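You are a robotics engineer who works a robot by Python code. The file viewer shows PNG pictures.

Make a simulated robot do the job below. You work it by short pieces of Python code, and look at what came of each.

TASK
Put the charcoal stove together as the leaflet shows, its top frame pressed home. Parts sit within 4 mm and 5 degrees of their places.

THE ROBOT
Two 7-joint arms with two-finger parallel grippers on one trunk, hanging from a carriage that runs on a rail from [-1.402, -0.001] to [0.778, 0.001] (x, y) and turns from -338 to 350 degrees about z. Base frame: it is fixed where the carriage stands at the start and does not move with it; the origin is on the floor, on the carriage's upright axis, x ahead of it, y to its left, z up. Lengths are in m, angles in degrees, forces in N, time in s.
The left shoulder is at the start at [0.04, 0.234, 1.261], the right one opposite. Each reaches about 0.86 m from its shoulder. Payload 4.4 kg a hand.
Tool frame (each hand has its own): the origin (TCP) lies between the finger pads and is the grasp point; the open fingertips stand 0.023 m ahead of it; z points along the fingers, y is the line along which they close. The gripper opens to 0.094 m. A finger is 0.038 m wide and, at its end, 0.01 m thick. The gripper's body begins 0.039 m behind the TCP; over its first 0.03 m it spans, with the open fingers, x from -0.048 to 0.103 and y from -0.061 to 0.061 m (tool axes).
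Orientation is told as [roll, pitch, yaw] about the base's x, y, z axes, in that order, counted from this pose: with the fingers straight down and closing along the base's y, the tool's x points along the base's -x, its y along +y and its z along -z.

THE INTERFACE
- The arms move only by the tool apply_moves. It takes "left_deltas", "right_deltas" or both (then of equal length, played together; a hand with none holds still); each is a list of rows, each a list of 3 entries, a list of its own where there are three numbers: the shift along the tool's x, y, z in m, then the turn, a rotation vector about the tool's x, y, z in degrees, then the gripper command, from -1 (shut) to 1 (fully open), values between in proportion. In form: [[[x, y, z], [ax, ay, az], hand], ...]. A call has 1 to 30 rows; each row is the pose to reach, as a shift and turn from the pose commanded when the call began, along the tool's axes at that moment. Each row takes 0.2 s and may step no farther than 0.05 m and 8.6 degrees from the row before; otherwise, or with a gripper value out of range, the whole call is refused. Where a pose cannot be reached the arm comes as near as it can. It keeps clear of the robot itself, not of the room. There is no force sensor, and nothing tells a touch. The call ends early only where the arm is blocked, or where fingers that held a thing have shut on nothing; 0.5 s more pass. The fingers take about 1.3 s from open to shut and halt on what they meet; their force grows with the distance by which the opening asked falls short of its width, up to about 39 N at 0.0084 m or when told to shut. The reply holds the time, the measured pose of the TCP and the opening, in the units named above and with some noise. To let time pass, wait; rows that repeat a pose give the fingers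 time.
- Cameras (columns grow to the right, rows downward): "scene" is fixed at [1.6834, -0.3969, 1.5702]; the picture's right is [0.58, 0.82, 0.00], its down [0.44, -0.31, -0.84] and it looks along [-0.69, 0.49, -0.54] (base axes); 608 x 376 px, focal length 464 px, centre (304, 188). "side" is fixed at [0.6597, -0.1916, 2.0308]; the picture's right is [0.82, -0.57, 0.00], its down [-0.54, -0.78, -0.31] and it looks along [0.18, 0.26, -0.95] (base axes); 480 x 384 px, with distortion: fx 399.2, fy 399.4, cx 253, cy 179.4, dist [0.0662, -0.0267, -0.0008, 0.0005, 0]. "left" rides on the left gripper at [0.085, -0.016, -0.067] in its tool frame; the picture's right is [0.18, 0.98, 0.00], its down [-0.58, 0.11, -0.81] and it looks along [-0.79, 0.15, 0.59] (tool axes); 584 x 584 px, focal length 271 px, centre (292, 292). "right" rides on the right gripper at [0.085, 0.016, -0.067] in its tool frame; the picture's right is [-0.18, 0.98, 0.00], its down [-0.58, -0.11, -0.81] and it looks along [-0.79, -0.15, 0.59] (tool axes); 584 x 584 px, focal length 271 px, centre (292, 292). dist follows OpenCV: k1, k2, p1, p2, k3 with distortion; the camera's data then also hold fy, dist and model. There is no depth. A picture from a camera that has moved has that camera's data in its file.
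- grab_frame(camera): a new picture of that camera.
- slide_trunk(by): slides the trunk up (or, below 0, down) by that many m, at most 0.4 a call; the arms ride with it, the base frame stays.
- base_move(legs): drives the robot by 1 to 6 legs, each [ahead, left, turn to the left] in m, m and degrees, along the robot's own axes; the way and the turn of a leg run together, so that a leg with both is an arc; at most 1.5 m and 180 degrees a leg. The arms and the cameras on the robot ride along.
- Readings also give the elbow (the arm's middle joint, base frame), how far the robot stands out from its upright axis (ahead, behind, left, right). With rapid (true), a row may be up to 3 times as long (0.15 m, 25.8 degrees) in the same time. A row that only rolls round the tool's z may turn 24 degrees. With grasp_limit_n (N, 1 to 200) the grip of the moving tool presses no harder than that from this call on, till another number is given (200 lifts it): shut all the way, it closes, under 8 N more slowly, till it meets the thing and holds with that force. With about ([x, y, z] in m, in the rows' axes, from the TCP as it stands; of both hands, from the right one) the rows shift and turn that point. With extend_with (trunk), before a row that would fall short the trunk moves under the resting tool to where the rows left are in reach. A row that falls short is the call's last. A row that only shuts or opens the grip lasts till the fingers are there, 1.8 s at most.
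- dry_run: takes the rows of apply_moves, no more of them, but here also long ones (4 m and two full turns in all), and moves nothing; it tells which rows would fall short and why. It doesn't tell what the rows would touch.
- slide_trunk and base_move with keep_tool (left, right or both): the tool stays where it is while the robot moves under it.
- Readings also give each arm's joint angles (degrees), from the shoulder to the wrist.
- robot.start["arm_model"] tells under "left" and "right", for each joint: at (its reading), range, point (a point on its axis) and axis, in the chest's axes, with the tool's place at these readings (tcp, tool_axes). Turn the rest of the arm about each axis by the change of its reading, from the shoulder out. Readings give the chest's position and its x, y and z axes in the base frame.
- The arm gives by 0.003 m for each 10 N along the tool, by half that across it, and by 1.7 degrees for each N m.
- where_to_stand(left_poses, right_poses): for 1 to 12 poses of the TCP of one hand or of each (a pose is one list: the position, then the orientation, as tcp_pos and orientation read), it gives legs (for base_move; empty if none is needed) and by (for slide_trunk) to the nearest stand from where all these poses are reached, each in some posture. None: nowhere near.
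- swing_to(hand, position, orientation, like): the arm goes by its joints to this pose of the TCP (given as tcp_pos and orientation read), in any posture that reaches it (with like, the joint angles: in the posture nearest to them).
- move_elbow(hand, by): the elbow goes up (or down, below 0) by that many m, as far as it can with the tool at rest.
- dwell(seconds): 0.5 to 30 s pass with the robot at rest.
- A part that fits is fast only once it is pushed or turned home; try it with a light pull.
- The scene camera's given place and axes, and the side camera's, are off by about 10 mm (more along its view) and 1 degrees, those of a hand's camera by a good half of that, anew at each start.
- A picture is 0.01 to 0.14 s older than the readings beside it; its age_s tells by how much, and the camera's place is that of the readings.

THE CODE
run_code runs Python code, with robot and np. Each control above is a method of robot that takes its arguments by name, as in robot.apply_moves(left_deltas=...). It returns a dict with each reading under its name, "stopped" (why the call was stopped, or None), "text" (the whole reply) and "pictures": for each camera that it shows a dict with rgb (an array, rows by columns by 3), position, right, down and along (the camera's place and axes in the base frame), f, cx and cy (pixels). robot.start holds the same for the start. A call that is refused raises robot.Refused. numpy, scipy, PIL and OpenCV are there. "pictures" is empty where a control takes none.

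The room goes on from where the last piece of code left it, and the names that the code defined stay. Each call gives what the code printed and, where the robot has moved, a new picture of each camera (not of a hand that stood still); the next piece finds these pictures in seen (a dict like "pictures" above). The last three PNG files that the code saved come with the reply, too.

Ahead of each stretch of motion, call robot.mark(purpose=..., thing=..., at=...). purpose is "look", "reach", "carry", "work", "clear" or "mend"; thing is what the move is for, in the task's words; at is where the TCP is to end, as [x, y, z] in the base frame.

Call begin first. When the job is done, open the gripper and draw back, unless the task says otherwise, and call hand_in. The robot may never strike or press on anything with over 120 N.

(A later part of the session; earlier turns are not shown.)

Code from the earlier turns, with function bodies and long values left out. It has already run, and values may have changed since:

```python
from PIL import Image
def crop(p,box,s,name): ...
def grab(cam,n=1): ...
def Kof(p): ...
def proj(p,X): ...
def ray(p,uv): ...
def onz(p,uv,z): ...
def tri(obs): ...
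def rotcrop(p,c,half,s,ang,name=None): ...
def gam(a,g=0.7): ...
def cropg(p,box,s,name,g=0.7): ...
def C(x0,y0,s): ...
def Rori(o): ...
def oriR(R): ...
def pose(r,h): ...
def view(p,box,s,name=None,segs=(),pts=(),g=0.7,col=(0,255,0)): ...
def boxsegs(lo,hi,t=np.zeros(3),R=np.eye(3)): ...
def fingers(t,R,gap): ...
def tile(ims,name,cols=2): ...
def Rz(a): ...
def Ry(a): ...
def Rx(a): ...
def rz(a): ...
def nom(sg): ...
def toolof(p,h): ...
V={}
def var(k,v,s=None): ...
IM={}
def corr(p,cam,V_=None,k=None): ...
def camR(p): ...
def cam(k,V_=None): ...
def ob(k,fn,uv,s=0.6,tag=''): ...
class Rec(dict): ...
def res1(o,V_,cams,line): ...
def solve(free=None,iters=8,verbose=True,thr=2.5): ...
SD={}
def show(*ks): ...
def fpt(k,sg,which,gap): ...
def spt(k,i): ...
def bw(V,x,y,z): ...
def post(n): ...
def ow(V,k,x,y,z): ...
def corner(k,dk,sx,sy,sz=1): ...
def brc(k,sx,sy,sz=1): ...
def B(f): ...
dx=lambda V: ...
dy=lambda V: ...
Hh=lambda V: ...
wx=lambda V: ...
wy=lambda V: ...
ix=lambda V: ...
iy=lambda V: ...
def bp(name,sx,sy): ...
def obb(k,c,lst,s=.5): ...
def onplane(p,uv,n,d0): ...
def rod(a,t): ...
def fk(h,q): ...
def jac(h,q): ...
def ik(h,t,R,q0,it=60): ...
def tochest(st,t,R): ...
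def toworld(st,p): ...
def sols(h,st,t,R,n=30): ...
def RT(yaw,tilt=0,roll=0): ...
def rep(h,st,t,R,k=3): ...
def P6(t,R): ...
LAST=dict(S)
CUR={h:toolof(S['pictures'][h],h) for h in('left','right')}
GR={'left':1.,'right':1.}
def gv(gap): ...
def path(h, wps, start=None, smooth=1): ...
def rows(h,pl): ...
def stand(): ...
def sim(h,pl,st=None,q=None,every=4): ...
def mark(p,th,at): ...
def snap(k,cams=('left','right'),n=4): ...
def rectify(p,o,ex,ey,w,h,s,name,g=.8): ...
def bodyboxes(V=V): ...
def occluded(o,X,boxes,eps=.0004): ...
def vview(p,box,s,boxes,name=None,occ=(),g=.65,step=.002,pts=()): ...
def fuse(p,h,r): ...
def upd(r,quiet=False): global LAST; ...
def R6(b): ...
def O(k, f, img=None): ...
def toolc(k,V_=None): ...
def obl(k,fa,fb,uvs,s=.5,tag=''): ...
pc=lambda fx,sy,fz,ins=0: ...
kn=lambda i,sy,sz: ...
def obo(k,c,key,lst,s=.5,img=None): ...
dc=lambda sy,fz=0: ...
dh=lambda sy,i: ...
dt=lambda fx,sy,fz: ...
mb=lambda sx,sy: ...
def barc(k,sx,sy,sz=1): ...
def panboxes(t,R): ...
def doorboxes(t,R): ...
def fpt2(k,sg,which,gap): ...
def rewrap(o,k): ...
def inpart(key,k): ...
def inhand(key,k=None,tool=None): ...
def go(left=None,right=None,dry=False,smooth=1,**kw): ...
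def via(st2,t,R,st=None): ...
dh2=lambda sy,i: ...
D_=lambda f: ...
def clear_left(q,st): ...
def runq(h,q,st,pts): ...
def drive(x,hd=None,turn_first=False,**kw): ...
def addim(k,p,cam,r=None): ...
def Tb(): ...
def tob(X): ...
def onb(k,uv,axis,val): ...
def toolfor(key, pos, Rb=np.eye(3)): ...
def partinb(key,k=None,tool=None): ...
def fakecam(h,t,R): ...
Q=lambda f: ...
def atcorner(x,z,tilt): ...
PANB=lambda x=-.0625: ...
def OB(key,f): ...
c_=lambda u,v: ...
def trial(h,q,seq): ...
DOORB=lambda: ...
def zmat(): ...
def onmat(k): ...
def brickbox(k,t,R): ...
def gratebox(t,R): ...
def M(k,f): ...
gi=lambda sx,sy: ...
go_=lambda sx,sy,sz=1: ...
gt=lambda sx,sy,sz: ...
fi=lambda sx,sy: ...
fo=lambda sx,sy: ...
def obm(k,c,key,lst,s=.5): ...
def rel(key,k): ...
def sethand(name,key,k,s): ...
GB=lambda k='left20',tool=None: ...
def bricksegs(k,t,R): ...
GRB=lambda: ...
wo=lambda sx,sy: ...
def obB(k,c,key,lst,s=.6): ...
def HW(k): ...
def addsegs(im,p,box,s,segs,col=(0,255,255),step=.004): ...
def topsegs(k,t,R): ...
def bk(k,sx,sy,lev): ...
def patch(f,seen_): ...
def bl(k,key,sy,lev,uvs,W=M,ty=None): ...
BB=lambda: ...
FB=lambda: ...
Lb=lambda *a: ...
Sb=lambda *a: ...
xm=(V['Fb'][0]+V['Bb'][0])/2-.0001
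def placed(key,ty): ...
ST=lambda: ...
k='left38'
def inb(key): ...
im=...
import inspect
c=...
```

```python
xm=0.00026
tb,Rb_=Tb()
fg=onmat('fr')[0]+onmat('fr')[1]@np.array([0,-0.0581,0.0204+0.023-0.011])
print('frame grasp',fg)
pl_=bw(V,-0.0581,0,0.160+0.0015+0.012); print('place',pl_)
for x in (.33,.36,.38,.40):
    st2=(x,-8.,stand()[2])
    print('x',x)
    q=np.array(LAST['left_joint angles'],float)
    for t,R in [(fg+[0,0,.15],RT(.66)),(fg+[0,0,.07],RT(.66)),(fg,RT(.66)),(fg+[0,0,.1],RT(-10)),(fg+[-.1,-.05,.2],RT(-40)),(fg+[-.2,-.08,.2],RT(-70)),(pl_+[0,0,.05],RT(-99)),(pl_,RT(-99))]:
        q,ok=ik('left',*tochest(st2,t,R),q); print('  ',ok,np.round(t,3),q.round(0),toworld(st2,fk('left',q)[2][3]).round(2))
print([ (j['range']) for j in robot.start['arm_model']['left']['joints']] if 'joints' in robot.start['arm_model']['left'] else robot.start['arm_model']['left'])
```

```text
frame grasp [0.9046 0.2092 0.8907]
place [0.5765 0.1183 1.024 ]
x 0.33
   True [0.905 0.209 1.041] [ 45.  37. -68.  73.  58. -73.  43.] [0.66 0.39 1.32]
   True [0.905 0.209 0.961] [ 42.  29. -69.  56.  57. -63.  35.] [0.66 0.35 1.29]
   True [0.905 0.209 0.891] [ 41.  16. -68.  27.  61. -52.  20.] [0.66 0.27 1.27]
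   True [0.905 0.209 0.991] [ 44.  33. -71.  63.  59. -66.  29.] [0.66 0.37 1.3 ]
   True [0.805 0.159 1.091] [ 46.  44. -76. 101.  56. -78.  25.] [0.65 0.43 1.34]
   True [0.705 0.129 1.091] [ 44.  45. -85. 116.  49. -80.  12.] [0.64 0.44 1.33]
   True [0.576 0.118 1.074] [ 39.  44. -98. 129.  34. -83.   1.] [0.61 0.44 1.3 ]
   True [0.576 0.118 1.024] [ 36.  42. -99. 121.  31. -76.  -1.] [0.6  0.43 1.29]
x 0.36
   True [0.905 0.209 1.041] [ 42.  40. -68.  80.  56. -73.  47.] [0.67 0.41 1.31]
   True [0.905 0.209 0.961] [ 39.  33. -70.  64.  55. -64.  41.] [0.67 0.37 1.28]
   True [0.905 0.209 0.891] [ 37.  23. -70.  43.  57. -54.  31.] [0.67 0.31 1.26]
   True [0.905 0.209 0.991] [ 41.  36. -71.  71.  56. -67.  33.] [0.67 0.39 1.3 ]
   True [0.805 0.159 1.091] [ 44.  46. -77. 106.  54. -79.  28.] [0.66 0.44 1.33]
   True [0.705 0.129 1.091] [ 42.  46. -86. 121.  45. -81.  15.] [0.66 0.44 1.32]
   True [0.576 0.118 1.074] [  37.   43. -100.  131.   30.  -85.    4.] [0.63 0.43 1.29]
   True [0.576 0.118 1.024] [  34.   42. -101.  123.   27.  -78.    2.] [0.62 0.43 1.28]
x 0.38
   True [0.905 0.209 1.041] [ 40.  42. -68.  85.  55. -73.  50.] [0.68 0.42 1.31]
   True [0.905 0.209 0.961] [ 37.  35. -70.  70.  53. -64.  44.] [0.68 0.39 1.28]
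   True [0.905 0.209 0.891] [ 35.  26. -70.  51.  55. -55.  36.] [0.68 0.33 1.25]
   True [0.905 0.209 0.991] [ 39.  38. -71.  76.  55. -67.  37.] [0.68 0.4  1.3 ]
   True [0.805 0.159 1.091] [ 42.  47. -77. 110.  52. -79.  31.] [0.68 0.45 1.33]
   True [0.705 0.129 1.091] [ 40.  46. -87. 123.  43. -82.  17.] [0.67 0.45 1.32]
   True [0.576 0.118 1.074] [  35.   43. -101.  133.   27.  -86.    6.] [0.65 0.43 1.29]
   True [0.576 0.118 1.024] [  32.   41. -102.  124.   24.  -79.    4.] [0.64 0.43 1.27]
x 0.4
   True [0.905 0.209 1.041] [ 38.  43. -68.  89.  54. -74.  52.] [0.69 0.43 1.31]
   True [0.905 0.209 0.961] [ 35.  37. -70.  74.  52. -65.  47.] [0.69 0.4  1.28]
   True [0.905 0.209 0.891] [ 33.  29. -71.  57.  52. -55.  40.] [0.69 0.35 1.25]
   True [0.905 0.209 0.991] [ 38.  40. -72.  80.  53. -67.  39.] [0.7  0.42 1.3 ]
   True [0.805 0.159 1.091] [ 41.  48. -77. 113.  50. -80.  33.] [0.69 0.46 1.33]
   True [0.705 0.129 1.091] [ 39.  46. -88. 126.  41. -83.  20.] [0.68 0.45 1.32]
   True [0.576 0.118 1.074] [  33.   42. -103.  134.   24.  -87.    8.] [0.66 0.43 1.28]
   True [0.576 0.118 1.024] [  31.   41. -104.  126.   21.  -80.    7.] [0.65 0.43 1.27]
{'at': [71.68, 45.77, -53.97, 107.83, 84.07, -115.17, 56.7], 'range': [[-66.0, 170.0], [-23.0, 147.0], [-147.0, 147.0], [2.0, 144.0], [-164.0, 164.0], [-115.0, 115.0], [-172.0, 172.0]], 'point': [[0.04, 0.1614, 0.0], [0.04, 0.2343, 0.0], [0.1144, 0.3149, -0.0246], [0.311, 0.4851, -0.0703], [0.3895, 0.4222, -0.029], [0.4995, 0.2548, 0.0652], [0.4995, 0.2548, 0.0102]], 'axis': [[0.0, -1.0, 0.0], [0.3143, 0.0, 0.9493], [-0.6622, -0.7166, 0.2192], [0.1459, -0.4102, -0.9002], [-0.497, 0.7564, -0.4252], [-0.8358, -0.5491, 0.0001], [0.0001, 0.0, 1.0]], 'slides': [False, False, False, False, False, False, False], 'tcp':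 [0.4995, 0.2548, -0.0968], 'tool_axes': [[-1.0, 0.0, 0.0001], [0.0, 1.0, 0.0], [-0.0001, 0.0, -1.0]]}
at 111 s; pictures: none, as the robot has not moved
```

```python
st2=(.36,-8.,stand()[2])
tL,RL=via(st2,fg+[0,0,.15],RT(.66)); print(tL)
t0=CUR['left'][0]
mark('clear','short brick',tL)
go([(None,None,1,gv(.036))],smooth=0)
wl=[(t0+[0,0,.02],None,1),(t0+[0.005,0,.055],None,1),(tL+[-.06,-.01,.03],RT(-3),3,gv(.05)),(tL,RL,2)]
go(wl)
t1,R1=toolfor('S1h',[xm,-.067,.168]); print(t1,oriR(R1))
mark('carry','short brick',toolfor('S1h',[xm,-.0702,.091])[0])
go(right=[(t1,R1,3)])
snap(40,('right','left'))
print(partinb('S1h','right40'))
bx=ST()+brickbox('L',*inb('Fb'))+brickbox('L',*inb('Bb'))+brickbox('S',*inhand('S1h','right40'))
vview(IM['right40'],(0,0,584,400),2,bx,'a.png',step=.003)
```

```text
[0.8233 0.2092 1.0407]
t 112.1 stopped None base [0.2787, 0.0022, -8.0] chest [0.2804, -0.0007, 1.5332]
left aim [0.6448 0.1783 1.0209] [ 0.2  0.  -9.3] meas-aim mm [-0.4  0.  -1.3] deg [-0.07  0.16  0.16] gap 0.0365 
    q [27.9, 47.7, -73.8, 109.2, 41.2, -74.3, 61.6] elbow [0.5223, 0.4618, 1.2921]
t 114.1 stopped None base [0.2787, 0.0023, -8.0] chest [0.2805, -0.0008, 1.5332]
left aim [0.8233 0.2092 1.0407] [0.  0.  0.7] meas-aim mm [ 1.3 -0.8 -1.3] deg [-0.18  0.08 -0.32] gap 0.0505 
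    q [40.7, 39.9, -66.3, 80.5, 55.8, -73.9, 46.1] elbow [0.5908, 0.4113, 1.3078]
[0.6238 0.0427 1.0982] [ 0.5197 -0.2162 -9.1864]
t 115.4 stopped None base [0.2787, 0.0023, -8.0] chest [0.2804, -0.0008, 1.5332]
right aim [0.6238 0.0427 1.0982] [ 0.5 -0.2 -9.2] meas-aim mm [-0.6 -0.8  0.1] deg [-0.07  0.21 -0.12] gap 0.0173 
    q [25.5, 0.4, -65.8, 96.3, 24.4, -105.2, 71.5] elbow [0.4619, -0.239, 1.1998]
(array([-0.0005, -0.068 ,  0.1681]), array([-0.1059,  0.1925, -0.1249]))
at 115 s; pictures: scene, right, left, side, a.png
```

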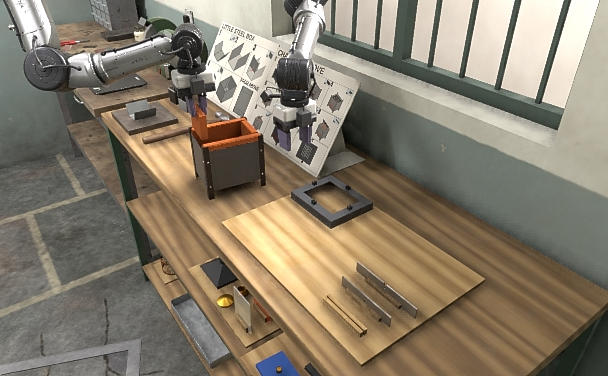

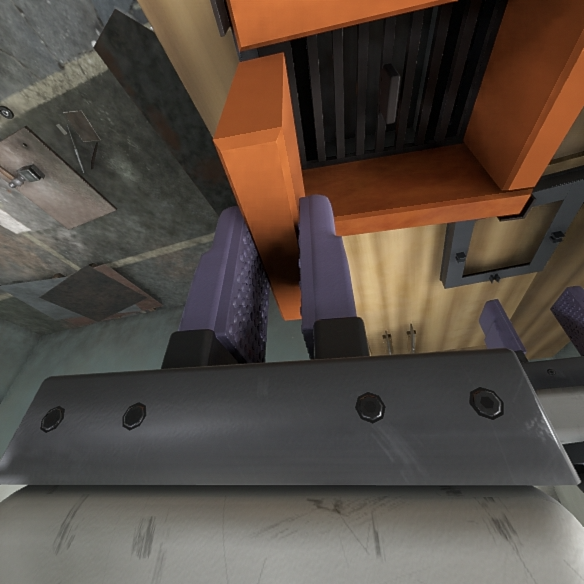

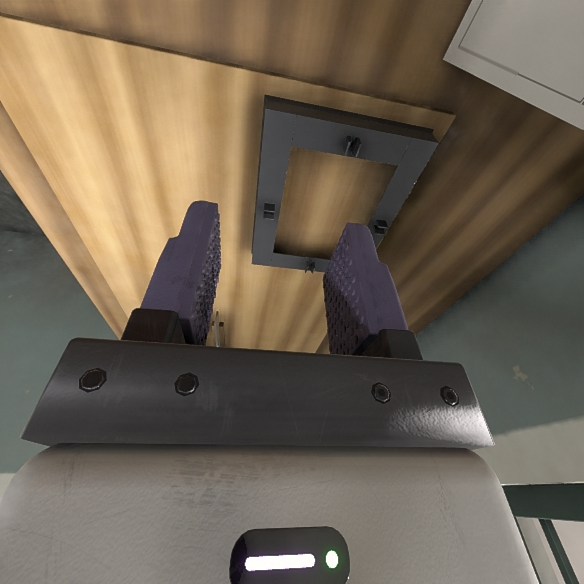

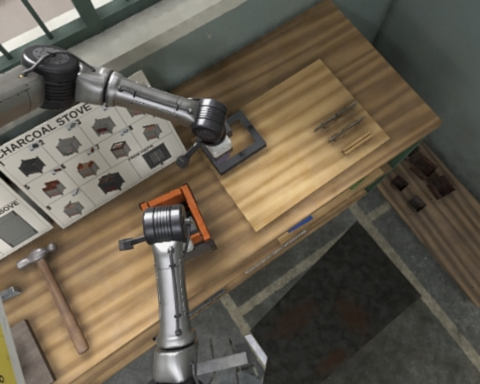

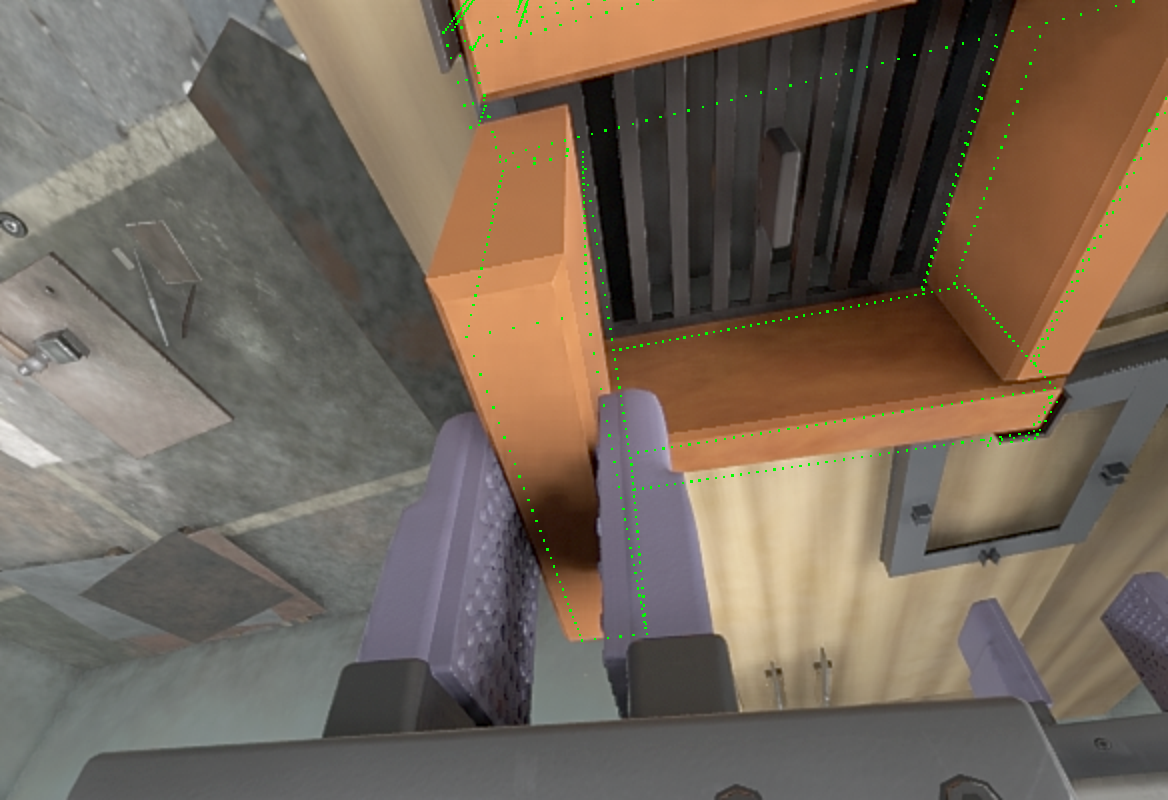

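```python
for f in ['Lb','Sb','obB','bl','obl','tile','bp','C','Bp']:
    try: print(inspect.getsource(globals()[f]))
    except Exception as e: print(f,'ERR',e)
print(V['brd'],V['Fb'],V['Bb'])
p=IM['right40']
pts=[inb(k)[0]+inb(k)[1]@np.array(Lb(sx,sy,l)(V)) for k in('Fb','Bb') for sx in(-1,1) for sy in(-1,1) for l in (1,2)]
view(p,(205,0,305,75),10,'a.png',pts=pts)
view(p,(450,130,550,230),10,'b.png',pts=pts)
for k in('Fb','Bb'):
    for sx in(-1,1):
        for sy in(-1,1):
            print(k,sx,sy,[proj(p,inb(k)[0]+inb(k)[1]@np.array(Lb(sx,sy,l)(V)))[0].round(1) for l in (0,1,2)])
```

```text
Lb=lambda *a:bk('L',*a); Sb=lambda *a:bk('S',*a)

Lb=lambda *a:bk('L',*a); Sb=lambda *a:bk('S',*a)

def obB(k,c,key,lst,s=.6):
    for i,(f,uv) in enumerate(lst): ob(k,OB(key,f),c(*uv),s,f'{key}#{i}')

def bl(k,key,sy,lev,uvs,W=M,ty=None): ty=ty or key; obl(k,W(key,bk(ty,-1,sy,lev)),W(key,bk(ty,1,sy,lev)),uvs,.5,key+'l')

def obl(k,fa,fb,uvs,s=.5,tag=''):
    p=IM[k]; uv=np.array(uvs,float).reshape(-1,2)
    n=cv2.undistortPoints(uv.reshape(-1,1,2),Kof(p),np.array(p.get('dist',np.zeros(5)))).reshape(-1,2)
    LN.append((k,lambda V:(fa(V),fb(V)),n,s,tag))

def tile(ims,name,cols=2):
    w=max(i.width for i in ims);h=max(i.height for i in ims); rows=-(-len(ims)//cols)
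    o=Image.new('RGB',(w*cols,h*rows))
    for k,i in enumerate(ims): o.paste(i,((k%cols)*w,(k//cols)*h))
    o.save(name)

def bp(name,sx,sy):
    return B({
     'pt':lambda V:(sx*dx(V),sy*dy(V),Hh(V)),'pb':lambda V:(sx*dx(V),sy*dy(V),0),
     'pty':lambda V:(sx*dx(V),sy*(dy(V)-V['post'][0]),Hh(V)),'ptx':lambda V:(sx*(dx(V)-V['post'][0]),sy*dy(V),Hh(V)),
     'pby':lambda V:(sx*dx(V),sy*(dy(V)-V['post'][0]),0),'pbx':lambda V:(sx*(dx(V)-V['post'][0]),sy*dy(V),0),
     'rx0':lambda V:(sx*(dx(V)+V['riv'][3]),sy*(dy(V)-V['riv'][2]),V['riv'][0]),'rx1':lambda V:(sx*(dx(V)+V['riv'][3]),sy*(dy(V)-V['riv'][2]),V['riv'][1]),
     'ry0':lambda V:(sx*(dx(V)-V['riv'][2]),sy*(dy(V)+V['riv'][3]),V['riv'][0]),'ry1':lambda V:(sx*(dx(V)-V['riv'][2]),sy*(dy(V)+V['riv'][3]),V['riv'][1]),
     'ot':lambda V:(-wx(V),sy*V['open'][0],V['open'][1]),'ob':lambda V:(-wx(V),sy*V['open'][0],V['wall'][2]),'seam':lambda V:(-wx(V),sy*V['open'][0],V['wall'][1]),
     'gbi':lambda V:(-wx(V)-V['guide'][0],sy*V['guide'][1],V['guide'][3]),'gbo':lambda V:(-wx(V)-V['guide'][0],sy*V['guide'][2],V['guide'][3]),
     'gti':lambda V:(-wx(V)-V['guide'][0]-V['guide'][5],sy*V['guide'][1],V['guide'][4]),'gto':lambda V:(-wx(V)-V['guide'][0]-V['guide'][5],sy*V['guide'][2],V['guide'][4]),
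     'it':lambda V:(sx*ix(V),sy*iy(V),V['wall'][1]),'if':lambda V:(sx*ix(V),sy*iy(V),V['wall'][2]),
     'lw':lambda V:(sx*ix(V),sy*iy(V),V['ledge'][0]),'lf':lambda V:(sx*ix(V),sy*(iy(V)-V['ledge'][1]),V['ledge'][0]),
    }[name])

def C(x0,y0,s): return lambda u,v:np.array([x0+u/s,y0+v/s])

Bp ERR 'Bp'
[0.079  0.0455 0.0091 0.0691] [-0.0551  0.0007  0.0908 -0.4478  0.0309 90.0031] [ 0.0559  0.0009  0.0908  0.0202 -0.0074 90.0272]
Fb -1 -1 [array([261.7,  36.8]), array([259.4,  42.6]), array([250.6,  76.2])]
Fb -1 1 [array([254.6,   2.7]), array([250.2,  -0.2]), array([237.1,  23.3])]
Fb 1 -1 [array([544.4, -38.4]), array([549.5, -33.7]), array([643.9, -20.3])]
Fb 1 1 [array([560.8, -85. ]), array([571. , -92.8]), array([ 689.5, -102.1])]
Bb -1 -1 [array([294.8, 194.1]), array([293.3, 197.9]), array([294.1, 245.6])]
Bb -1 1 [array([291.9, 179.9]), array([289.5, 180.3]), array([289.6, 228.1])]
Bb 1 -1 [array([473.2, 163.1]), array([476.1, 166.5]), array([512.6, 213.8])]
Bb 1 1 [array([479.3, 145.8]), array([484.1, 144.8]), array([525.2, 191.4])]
at 115 s; pictures: a.png, b.png
```

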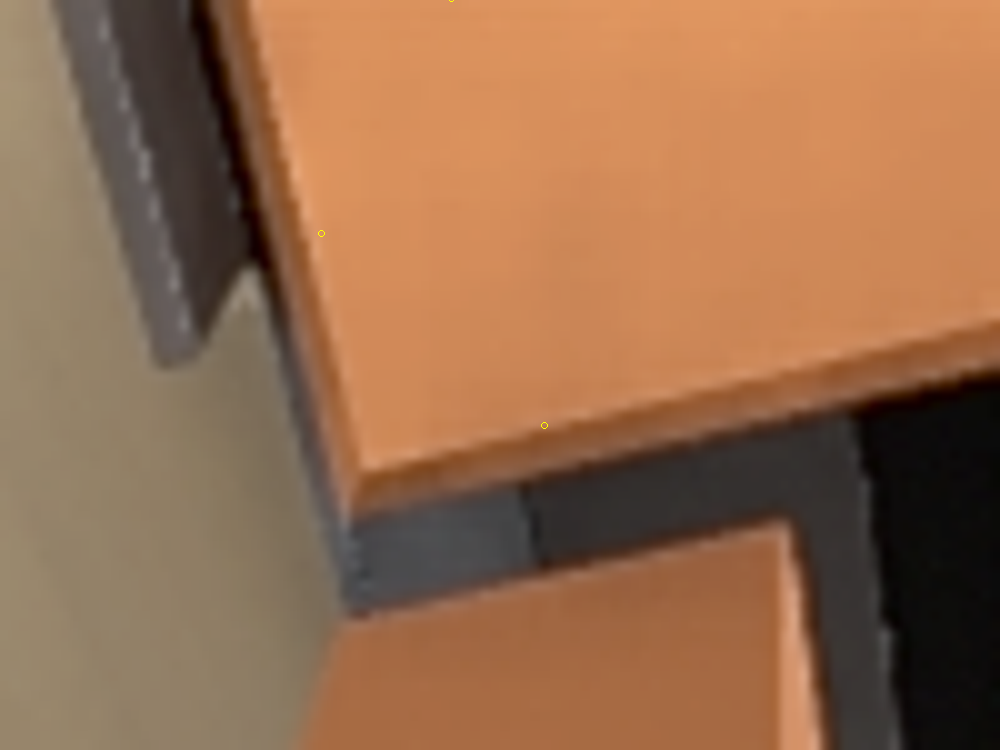

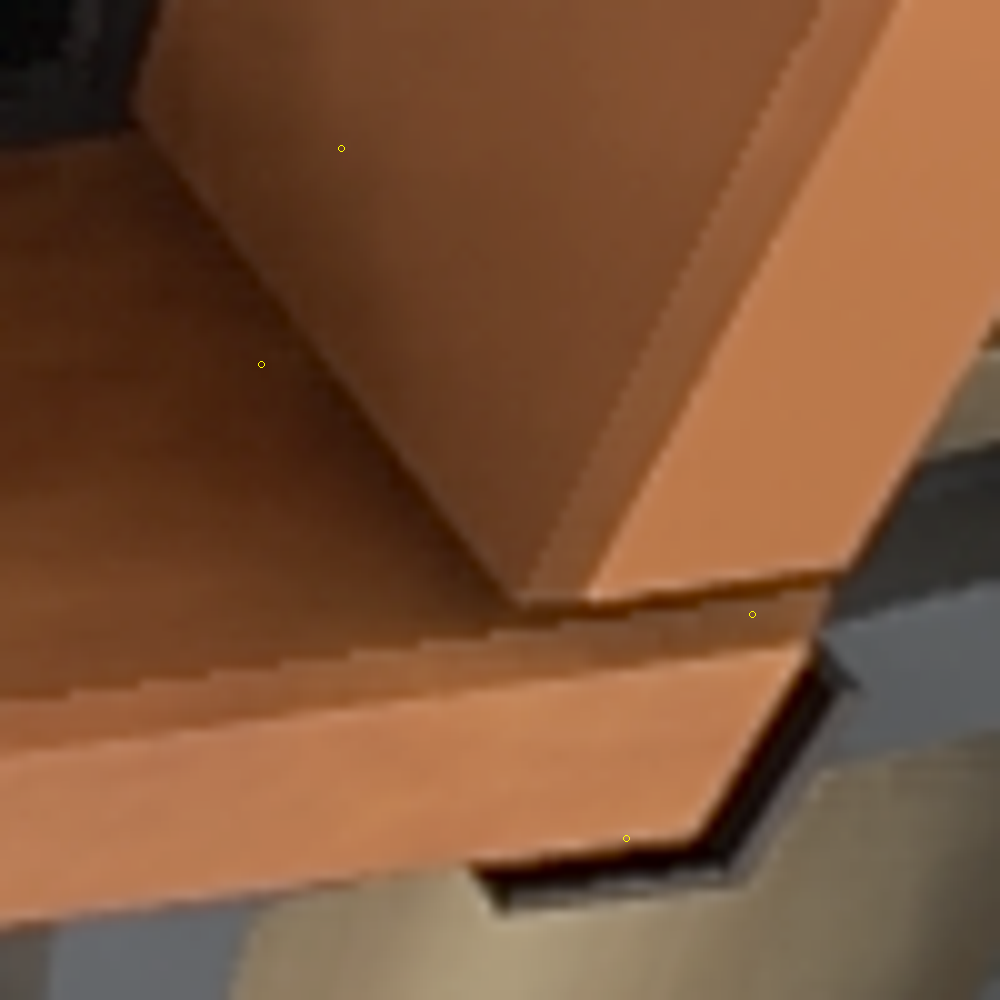

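```python
print({k:V[k] for k in V if k.startswith('br') or k.startswith('ch')})
for k in('Fb','Bb'):
    for sx in(-1,1):
        for sy in(-1,1):
            print(k,sx,sy,[proj(p,inb(k)[0]+inb(k)[1]@np.array(Lb(sx,sy,l)(V)))[0].round(1) for l in (2,3)])
for n in('pt','ptx','pty'):
    for s in((1,1),(-1,-1)): print(n,s,proj(p,bp(n,*s)(V)).round(1))
```

```text
{'brd': array([0.079 , 0.0455, 0.0091, 0.0691]), 'cham': array([0.0018, 0.0029])}
Fb -1 -1 [array([250.6,  76.2]), array([252.6,  72.5])]
Fb -1 1 [array([237.1,  23.3]), array([241.9,  29.5])]
Fb 1 -1 [array([643.9, -20.3]), array([648.4, -25.3])]
Fb 1 1 [array([ 689.5, -102.1]), array([685.6, -91.6])]
Bb -1 -1 [array([294.1, 245.6]), array([296. , 246.3])]
Bb -1 1 [array([289.6, 228.1]), array([292.5, 232.2])]
Bb 1 -1 [array([512.6, 213.8]), array([513. , 214.8])]
Bb 1 1 [array([525.2, 191.4]), array([523.1, 196.9])]
pt (1, 1) [[517.6 219.3]]
pt (-1, -1) [[221.8  16.3]]
ptx (1, 1) [[528.4 201.1]]
ptx (-1, -1) [[235.3  63.7]]
pty (1, 1) [[494.  222.7]]
pty (-1, -1) [[258.4   6. ]]
at 115 s; pictures: none, as the robot has not moved
```

```python
p=cam('right40')
for k in('Fb','Bb'):
    for sx in(-1,1):
        for sy in(-1,1):
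            print(k,sx,sy,[proj(p,inb(k)[0]+inb(k)[1]@np.array(Lb(sx,sy,l)(V)))[0].round(1) for l in (2,3)])
for n in('pt','ptx','pty'):
    for s in((1,1),(-1,-1)): print(n,s,proj(p,bp(n,*s)(V)).round(1))
vview(p,(0,0,584,400),2,bx,'a.png',step=.003)
```

```text
Fb -1 -1 [array([239.6,  51.3]), array([241.6,  46.7])]
Fb -1 1 [array([223.6, -12. ]), array([228.8,  -5. ])]
Fb 1 -1 [array([680.1, -53.3]), array([686.4, -59.9])]
Fb 1 1 [array([ 740.3, -153.1]), array([ 735.7, -141.2])]
Bb -1 -1 [array([288.4, 242.3]), array([290.3, 243. ])]
Bb -1 1 [array([283.6, 223.4]), array([286.5, 227.8])]
Bb 1 -1 [array([519.8, 211.5]), array([520.3, 212.5])]
Bb 1 1 [array([534.4, 187.4]), array([532.1, 193.2])]
pt (1, 1) [[524.9 217.4]]
pt (-1, -1) [[205.7 -21.6]]
ptx (1, 1) [[537.3 197.9]]
ptx (-1, -1) [[222.   35.7]]
pty (1, 1) [[500.  220.6]]
pty (-1, -1) [[247.2 -33.3]]
at 115 s; pictures: a.png
```

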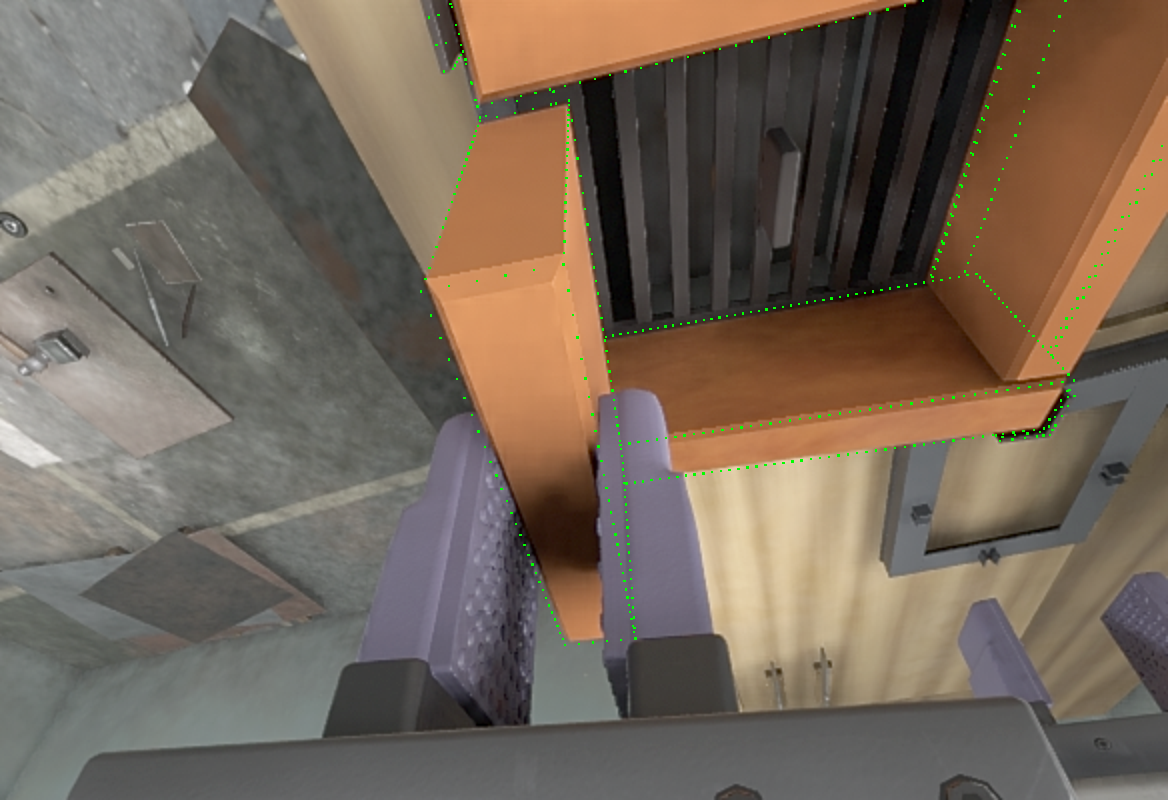

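```python
k='right40'
c=C(205,0,10); obB(k,c,'Fb',[(Lb(-1,-1,3),(366,472)),(Lb(-1,-1,2),(350,518))]); obb(k,c,[('ptx',-1,-1,(165,372))])
c=C(450,130,10); obB(k,c,'Bb',[(Lb(1,-1,3),(695,835)),(Lb(1,1,3),(812,642)),(Lb(1,1,2),(833,583))]); obb(k,c,[('pt',1,1,(742,886)),('ptx',1,1,(865,688)),('pty',1,1,(497,915))])
solve(free=['i_right40'],thr=3); print(V['i_right40'],SD['i_right40'])
print(partinb('S1h','right40'))
```

```text
rms 0.55 18
[ 0.0001 -0.0002 -0.0001  0.0226  0.054  -0.0623] [0.0003 0.0003 0.0003 0.0951 0.0756 0.0705]
(array([-0.0008, -0.0678,  0.168 ]), array([-0.1196,  0.2176, -0.0444]))
at 115 s; pictures: none, as the robot has not moved
```

```python
CUR['right']=toolc('right40')
go(right=[(*toolfor('S1h',[xm,-.067,.164]),1),(*toolfor('S1h',[xm,-.067,.148]),3)],smooth=0)
snap(41,('right',))
p=cam('right41'); print(partinb('S1h','right41'))
bx=ST()+brickbox('L',*inb('Fb'))+brickbox('L',*inb('Bb'))+brickbox('S',*inhand('S1h','right41'))
vview(p,(150,0,584,330),2.6,bx,'a.png',step=.003)
```

```text
t 116.6 stopped None base [0.2787, 0.0022, -8.0] chest [0.2805, -0.0007, 1.5332]
right aim [0.6238 0.0427 1.0782] [ 0.5 -0.2 -9.2] meas-aim mm [-1.3 -0.6  0.1] deg [ 0.25 -0.04 -0.13] gap 0.0173 
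    q [24.7, 0.6, -66.3, 93.7, 23.4, -101.7, 70.7] elbow [0.4559, -0.2355, 1.1959]
(array([-0.0009, -0.0674,  0.1481]), array([ 0.256 ,  0.0038, -0.1333]))
at 117 s; pictures: scene, right, side, a.png
```

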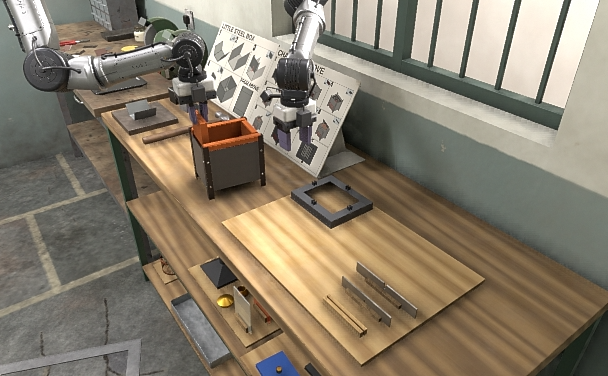

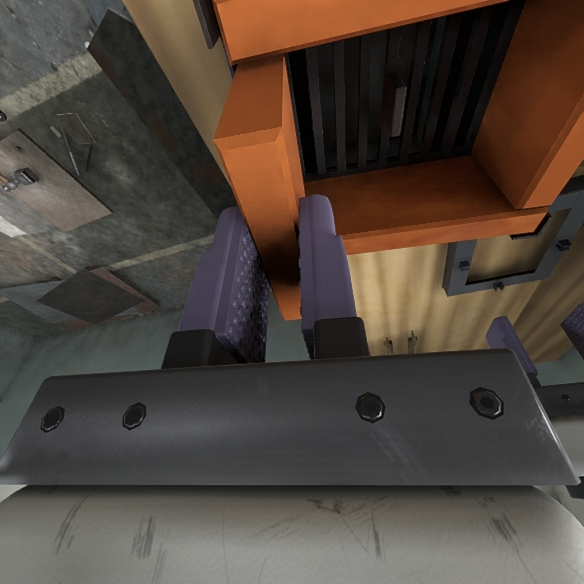

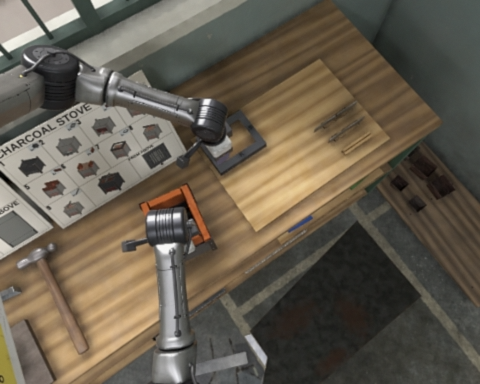

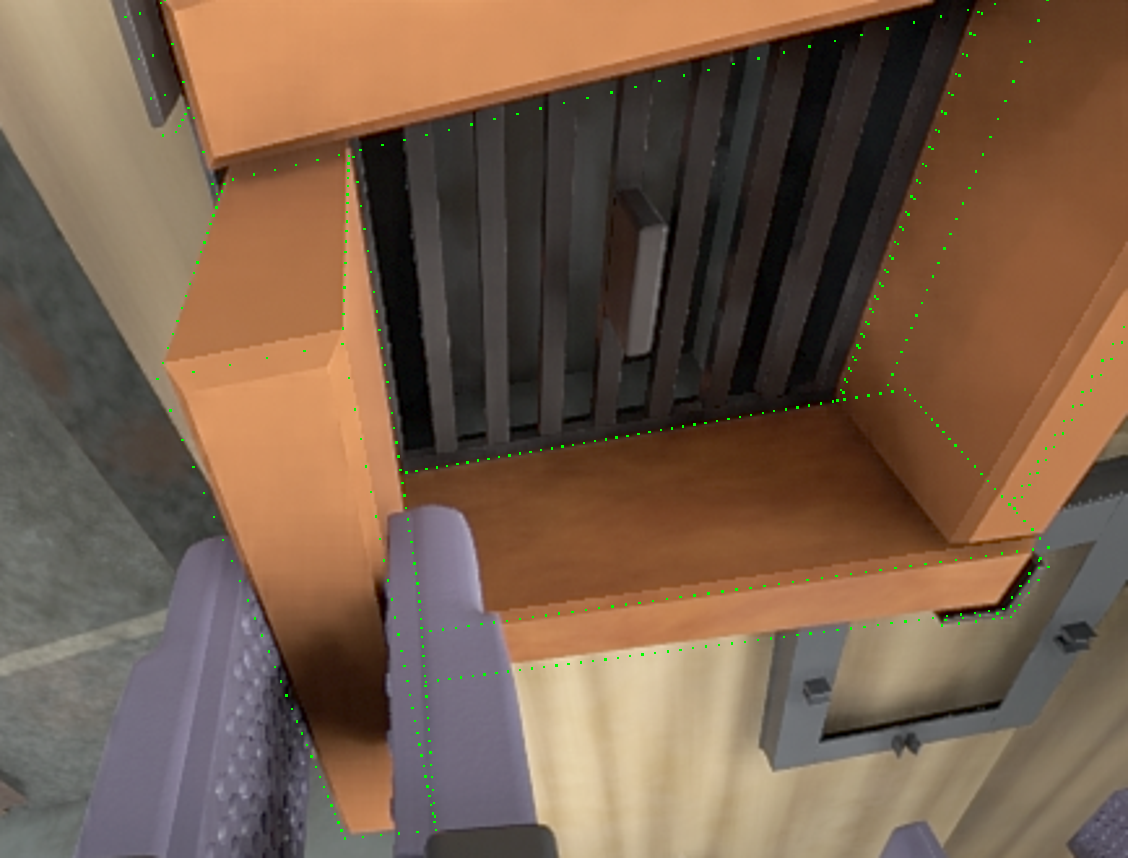

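```python
go(right=[(*toolfor('S1h',[xm,-.0675,.104]),3),(*toolfor('S1h',[xm,-.0698,.095]),1),(*toolfor('S1h',[xm,-.0700,.091]),1)],smooth=0)
snap(42,('right',))
p=cam('right42'); print(partinb('S1h','right42'))
bx=ST()+brickbox('L',*inb('Fb'))+brickbox('L',*inb('Bb'))+brickbox('S',*inhand('S1h','right42'))
vview(p,(150,0,584,360),2.6,bx,'a.png',step=.003)
```

```text
t 118.0 stopped None base [0.2787, 0.0022, -8.0] chest [0.2804, -0.0008, 1.533]
right aim [0.6234 0.0398 1.0212] [ 0.5 -0.2 -9.2] meas-aim mm [-1.1  0.3 -0.5] deg [ 0.22 -0.02 -0.09] gap 0.0173 
    q [23.4, 1.0, -68.5, 85.4, 22.2, -92.5, 69.1] elbow [0.4471, -0.2387, 1.1895]
(array([-0.0009, -0.0696,  0.0905]), array([ 0.2182,  0.0114, -0.086 ]))
at 118 s; pictures: scene, right, side, a.png
```

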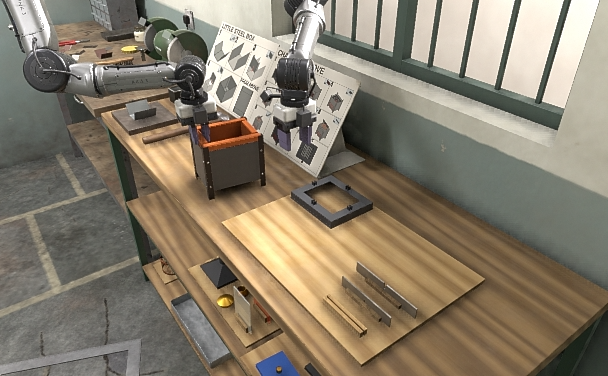

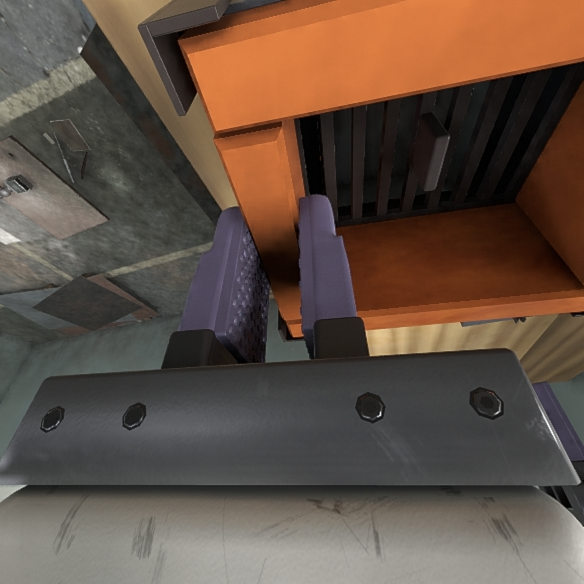

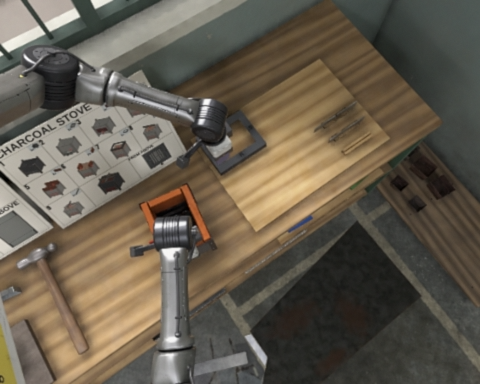

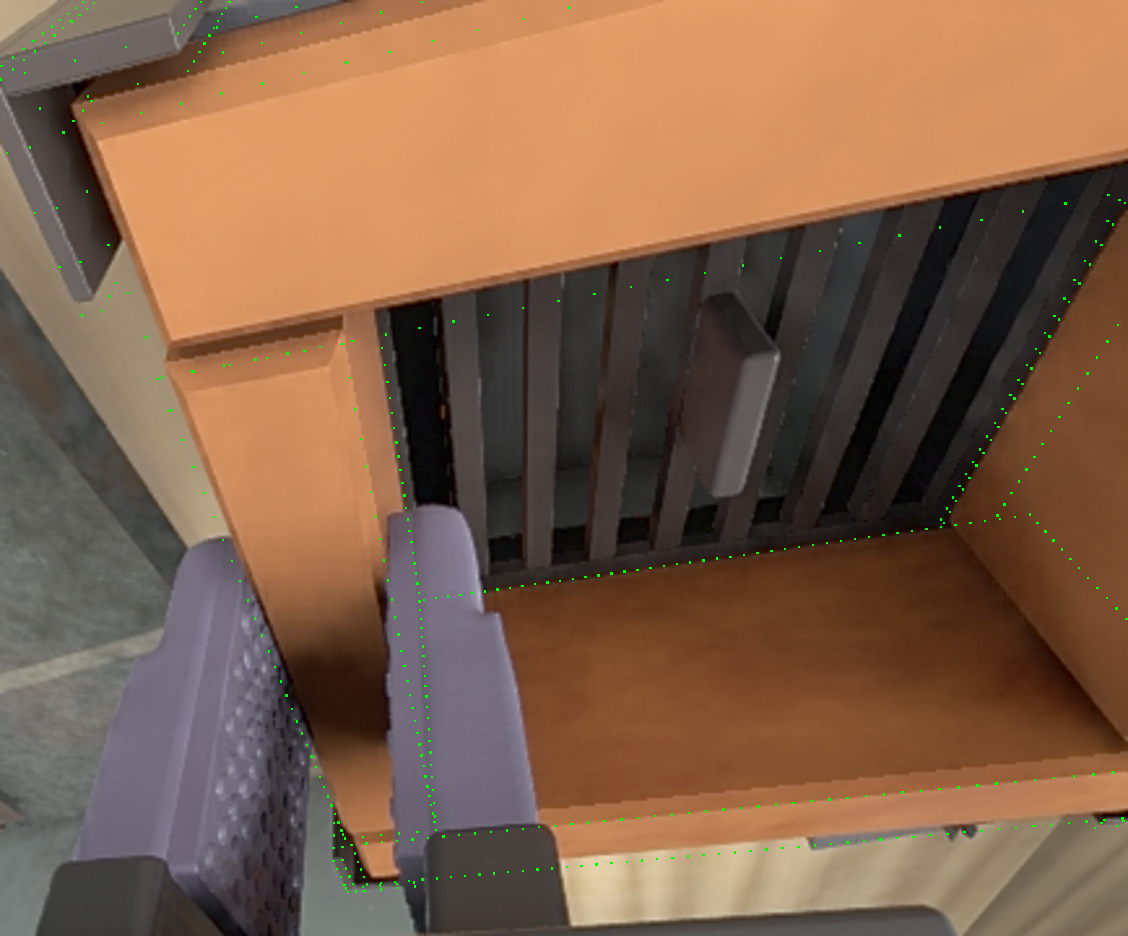

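```python
tR,RR=via(st2,np.array([.60,-.13,1.06]),RT(40)); print(tR)
t0=CUR['right'][0]
wr=[(t0+[0,0,.02],None,1),(t0+[-.005,-.015,.045],None,1),(tR,RR,7)]
go(right=wr,dry=True)
```

```text
[ 0.5187 -0.13    1.0598]
right 10 max step 0.026 7.0
   right 3 True [ 0.597 -0.008  1.065] [  24.   10.  -69.  102.   27. -100.   63.] [ 0.44 -0.3   1.2 ]
   right 7 True [ 0.54  -0.097  1.061] [ 25.  27. -77. 116.  31. -95.  42.] [ 0.42 -0.4   1.22]
   right 9 True [ 0.519 -0.13   1.06 ] [ 26.  33. -80. 121.  31. -92.  33.] [ 0.41 -0.44  1.24]
every row is in reach
at 118 s; pictures: scene, side
```

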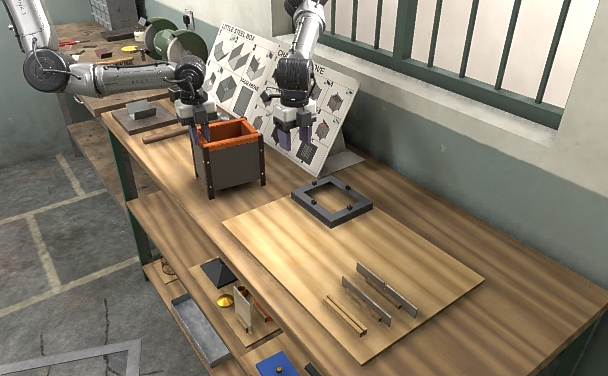

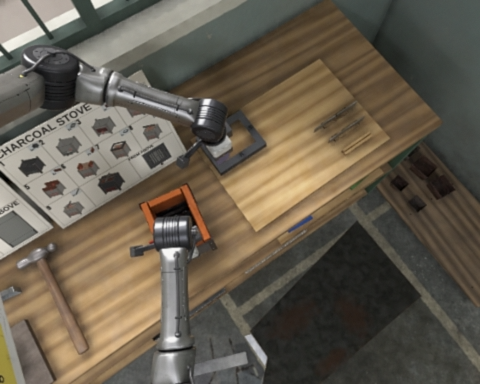

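```python
mark('clear','short brick',tR)
go(right=[(None,None,1,gv(.036))],smooth=0)
go(right=wr)
mark('reach','top frame',fg)
drive(.36)
go([(fg+[0,0,.04],RT(.66),3)])
snap(43)
def frboxes(t,R,V=V):
    a,b,h=V['frd']; c,d=V['fri'][:2]; o=[]
    for s in(-1,1):
        o.append((np.minimum([-a,s*b,0],[a,s*d,h]),np.maximum([-a,s*b,0],[a,s*d,h]),t,R)); o.append((np.minimum([s*a,-b,0],[s*c,b,h]),np.maximum([s*a,-b,0],[s*c,b,h]),t,R))
    return o
vview(cam('left43'),(100,0,584,380),2.4,frboxes(*onmat('fr')),'a.png',step=.003)
BR=lambda:brickbox('L',*inb('Fb'))+brickbox('L',*inb('Bb'))+brickbox('S',bw(V,xm,.0702,.091),Tb()[1])+brickbox('S',bw(V,xm,-.0702,.091),Tb()[1])
vview(cam('right43'),(300,50,584,380),3.5,ST()+BR(),'b.png',step=.003)
```

```text
t 118.7 stopped None base [0.2787, 0.0022, -8.0] chest [0.2805, -0.0008, 1.5331]
right aim [0.6234 0.0398 1.0212] [ 0.5 -0.2 -9.2] meas-aim mm [0.5 0.1 0.1] deg [ 0.24 -0.06 -0.09] gap 0.0363 
    q [23.5, 1.0, -68.4, 85.4, 22.2, -92.4, 69.1] elbow [0.4471, -0.2387, 1.1895]
t 121.2 stopped None base [0.2787, 0.0022, -8.0] chest [0.2799, 0.0007, 1.5313]
right aim [ 0.5187 -0.13    1.0598] [ 0.  0. 40.] meas-aim mm [ 1.3 -0.1 -0.6] deg [ 0.07 -0.2   0.44] gap 0.0363 
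    q [25.7, 33.4, -79.7, 120.7, 31.0, -91.7, 32.4] elbow [0.4076, -0.4372, 1.2371]
left [0.9039 0.2101 1.0395] [-0.12 -0.06  0.43] read [0.9037, 0.2111, 1.0399] gap 0.0505 
    q [40.7, 40.0, -66.4, 80.8, 55.7, -73.9, 46.3] elbow [0.6707, 0.4161, 1.3085]
right [ 0.6005 -0.1293  1.0596] [-0.05 -0.16 40.43] read [0.5996, -0.1288, 1.0593] gap 0.0363 
    q [25.7, 33.3, -79.7, 120.7, 31.0, -91.8, 32.5] elbow [0.4891, -0.4366, 1.237]
t 122.5 stopped None base [0.362, -0.0013, -8.1] chest [0.3608, 0.0006, 1.5313]
t 123.7 stopped None base [0.3624, -0.0013, -8.1] chest [0.361, 0.0007, 1.5313]
left aim [0.9046 0.2092 0.9307] [0.  0.  0.7] meas-aim mm [-1.1 -0.1  0.6] deg [-0.15  0.01 -0.21] gap 0.0505 
    q [36.6, 29.4, -67.0, 57.9, 53.5, -61.1, 36.9] elbow [0.6701, 0.3551, 1.2663]
at 124 s; pictures: scene, right, left, side, a.png, b.png
```

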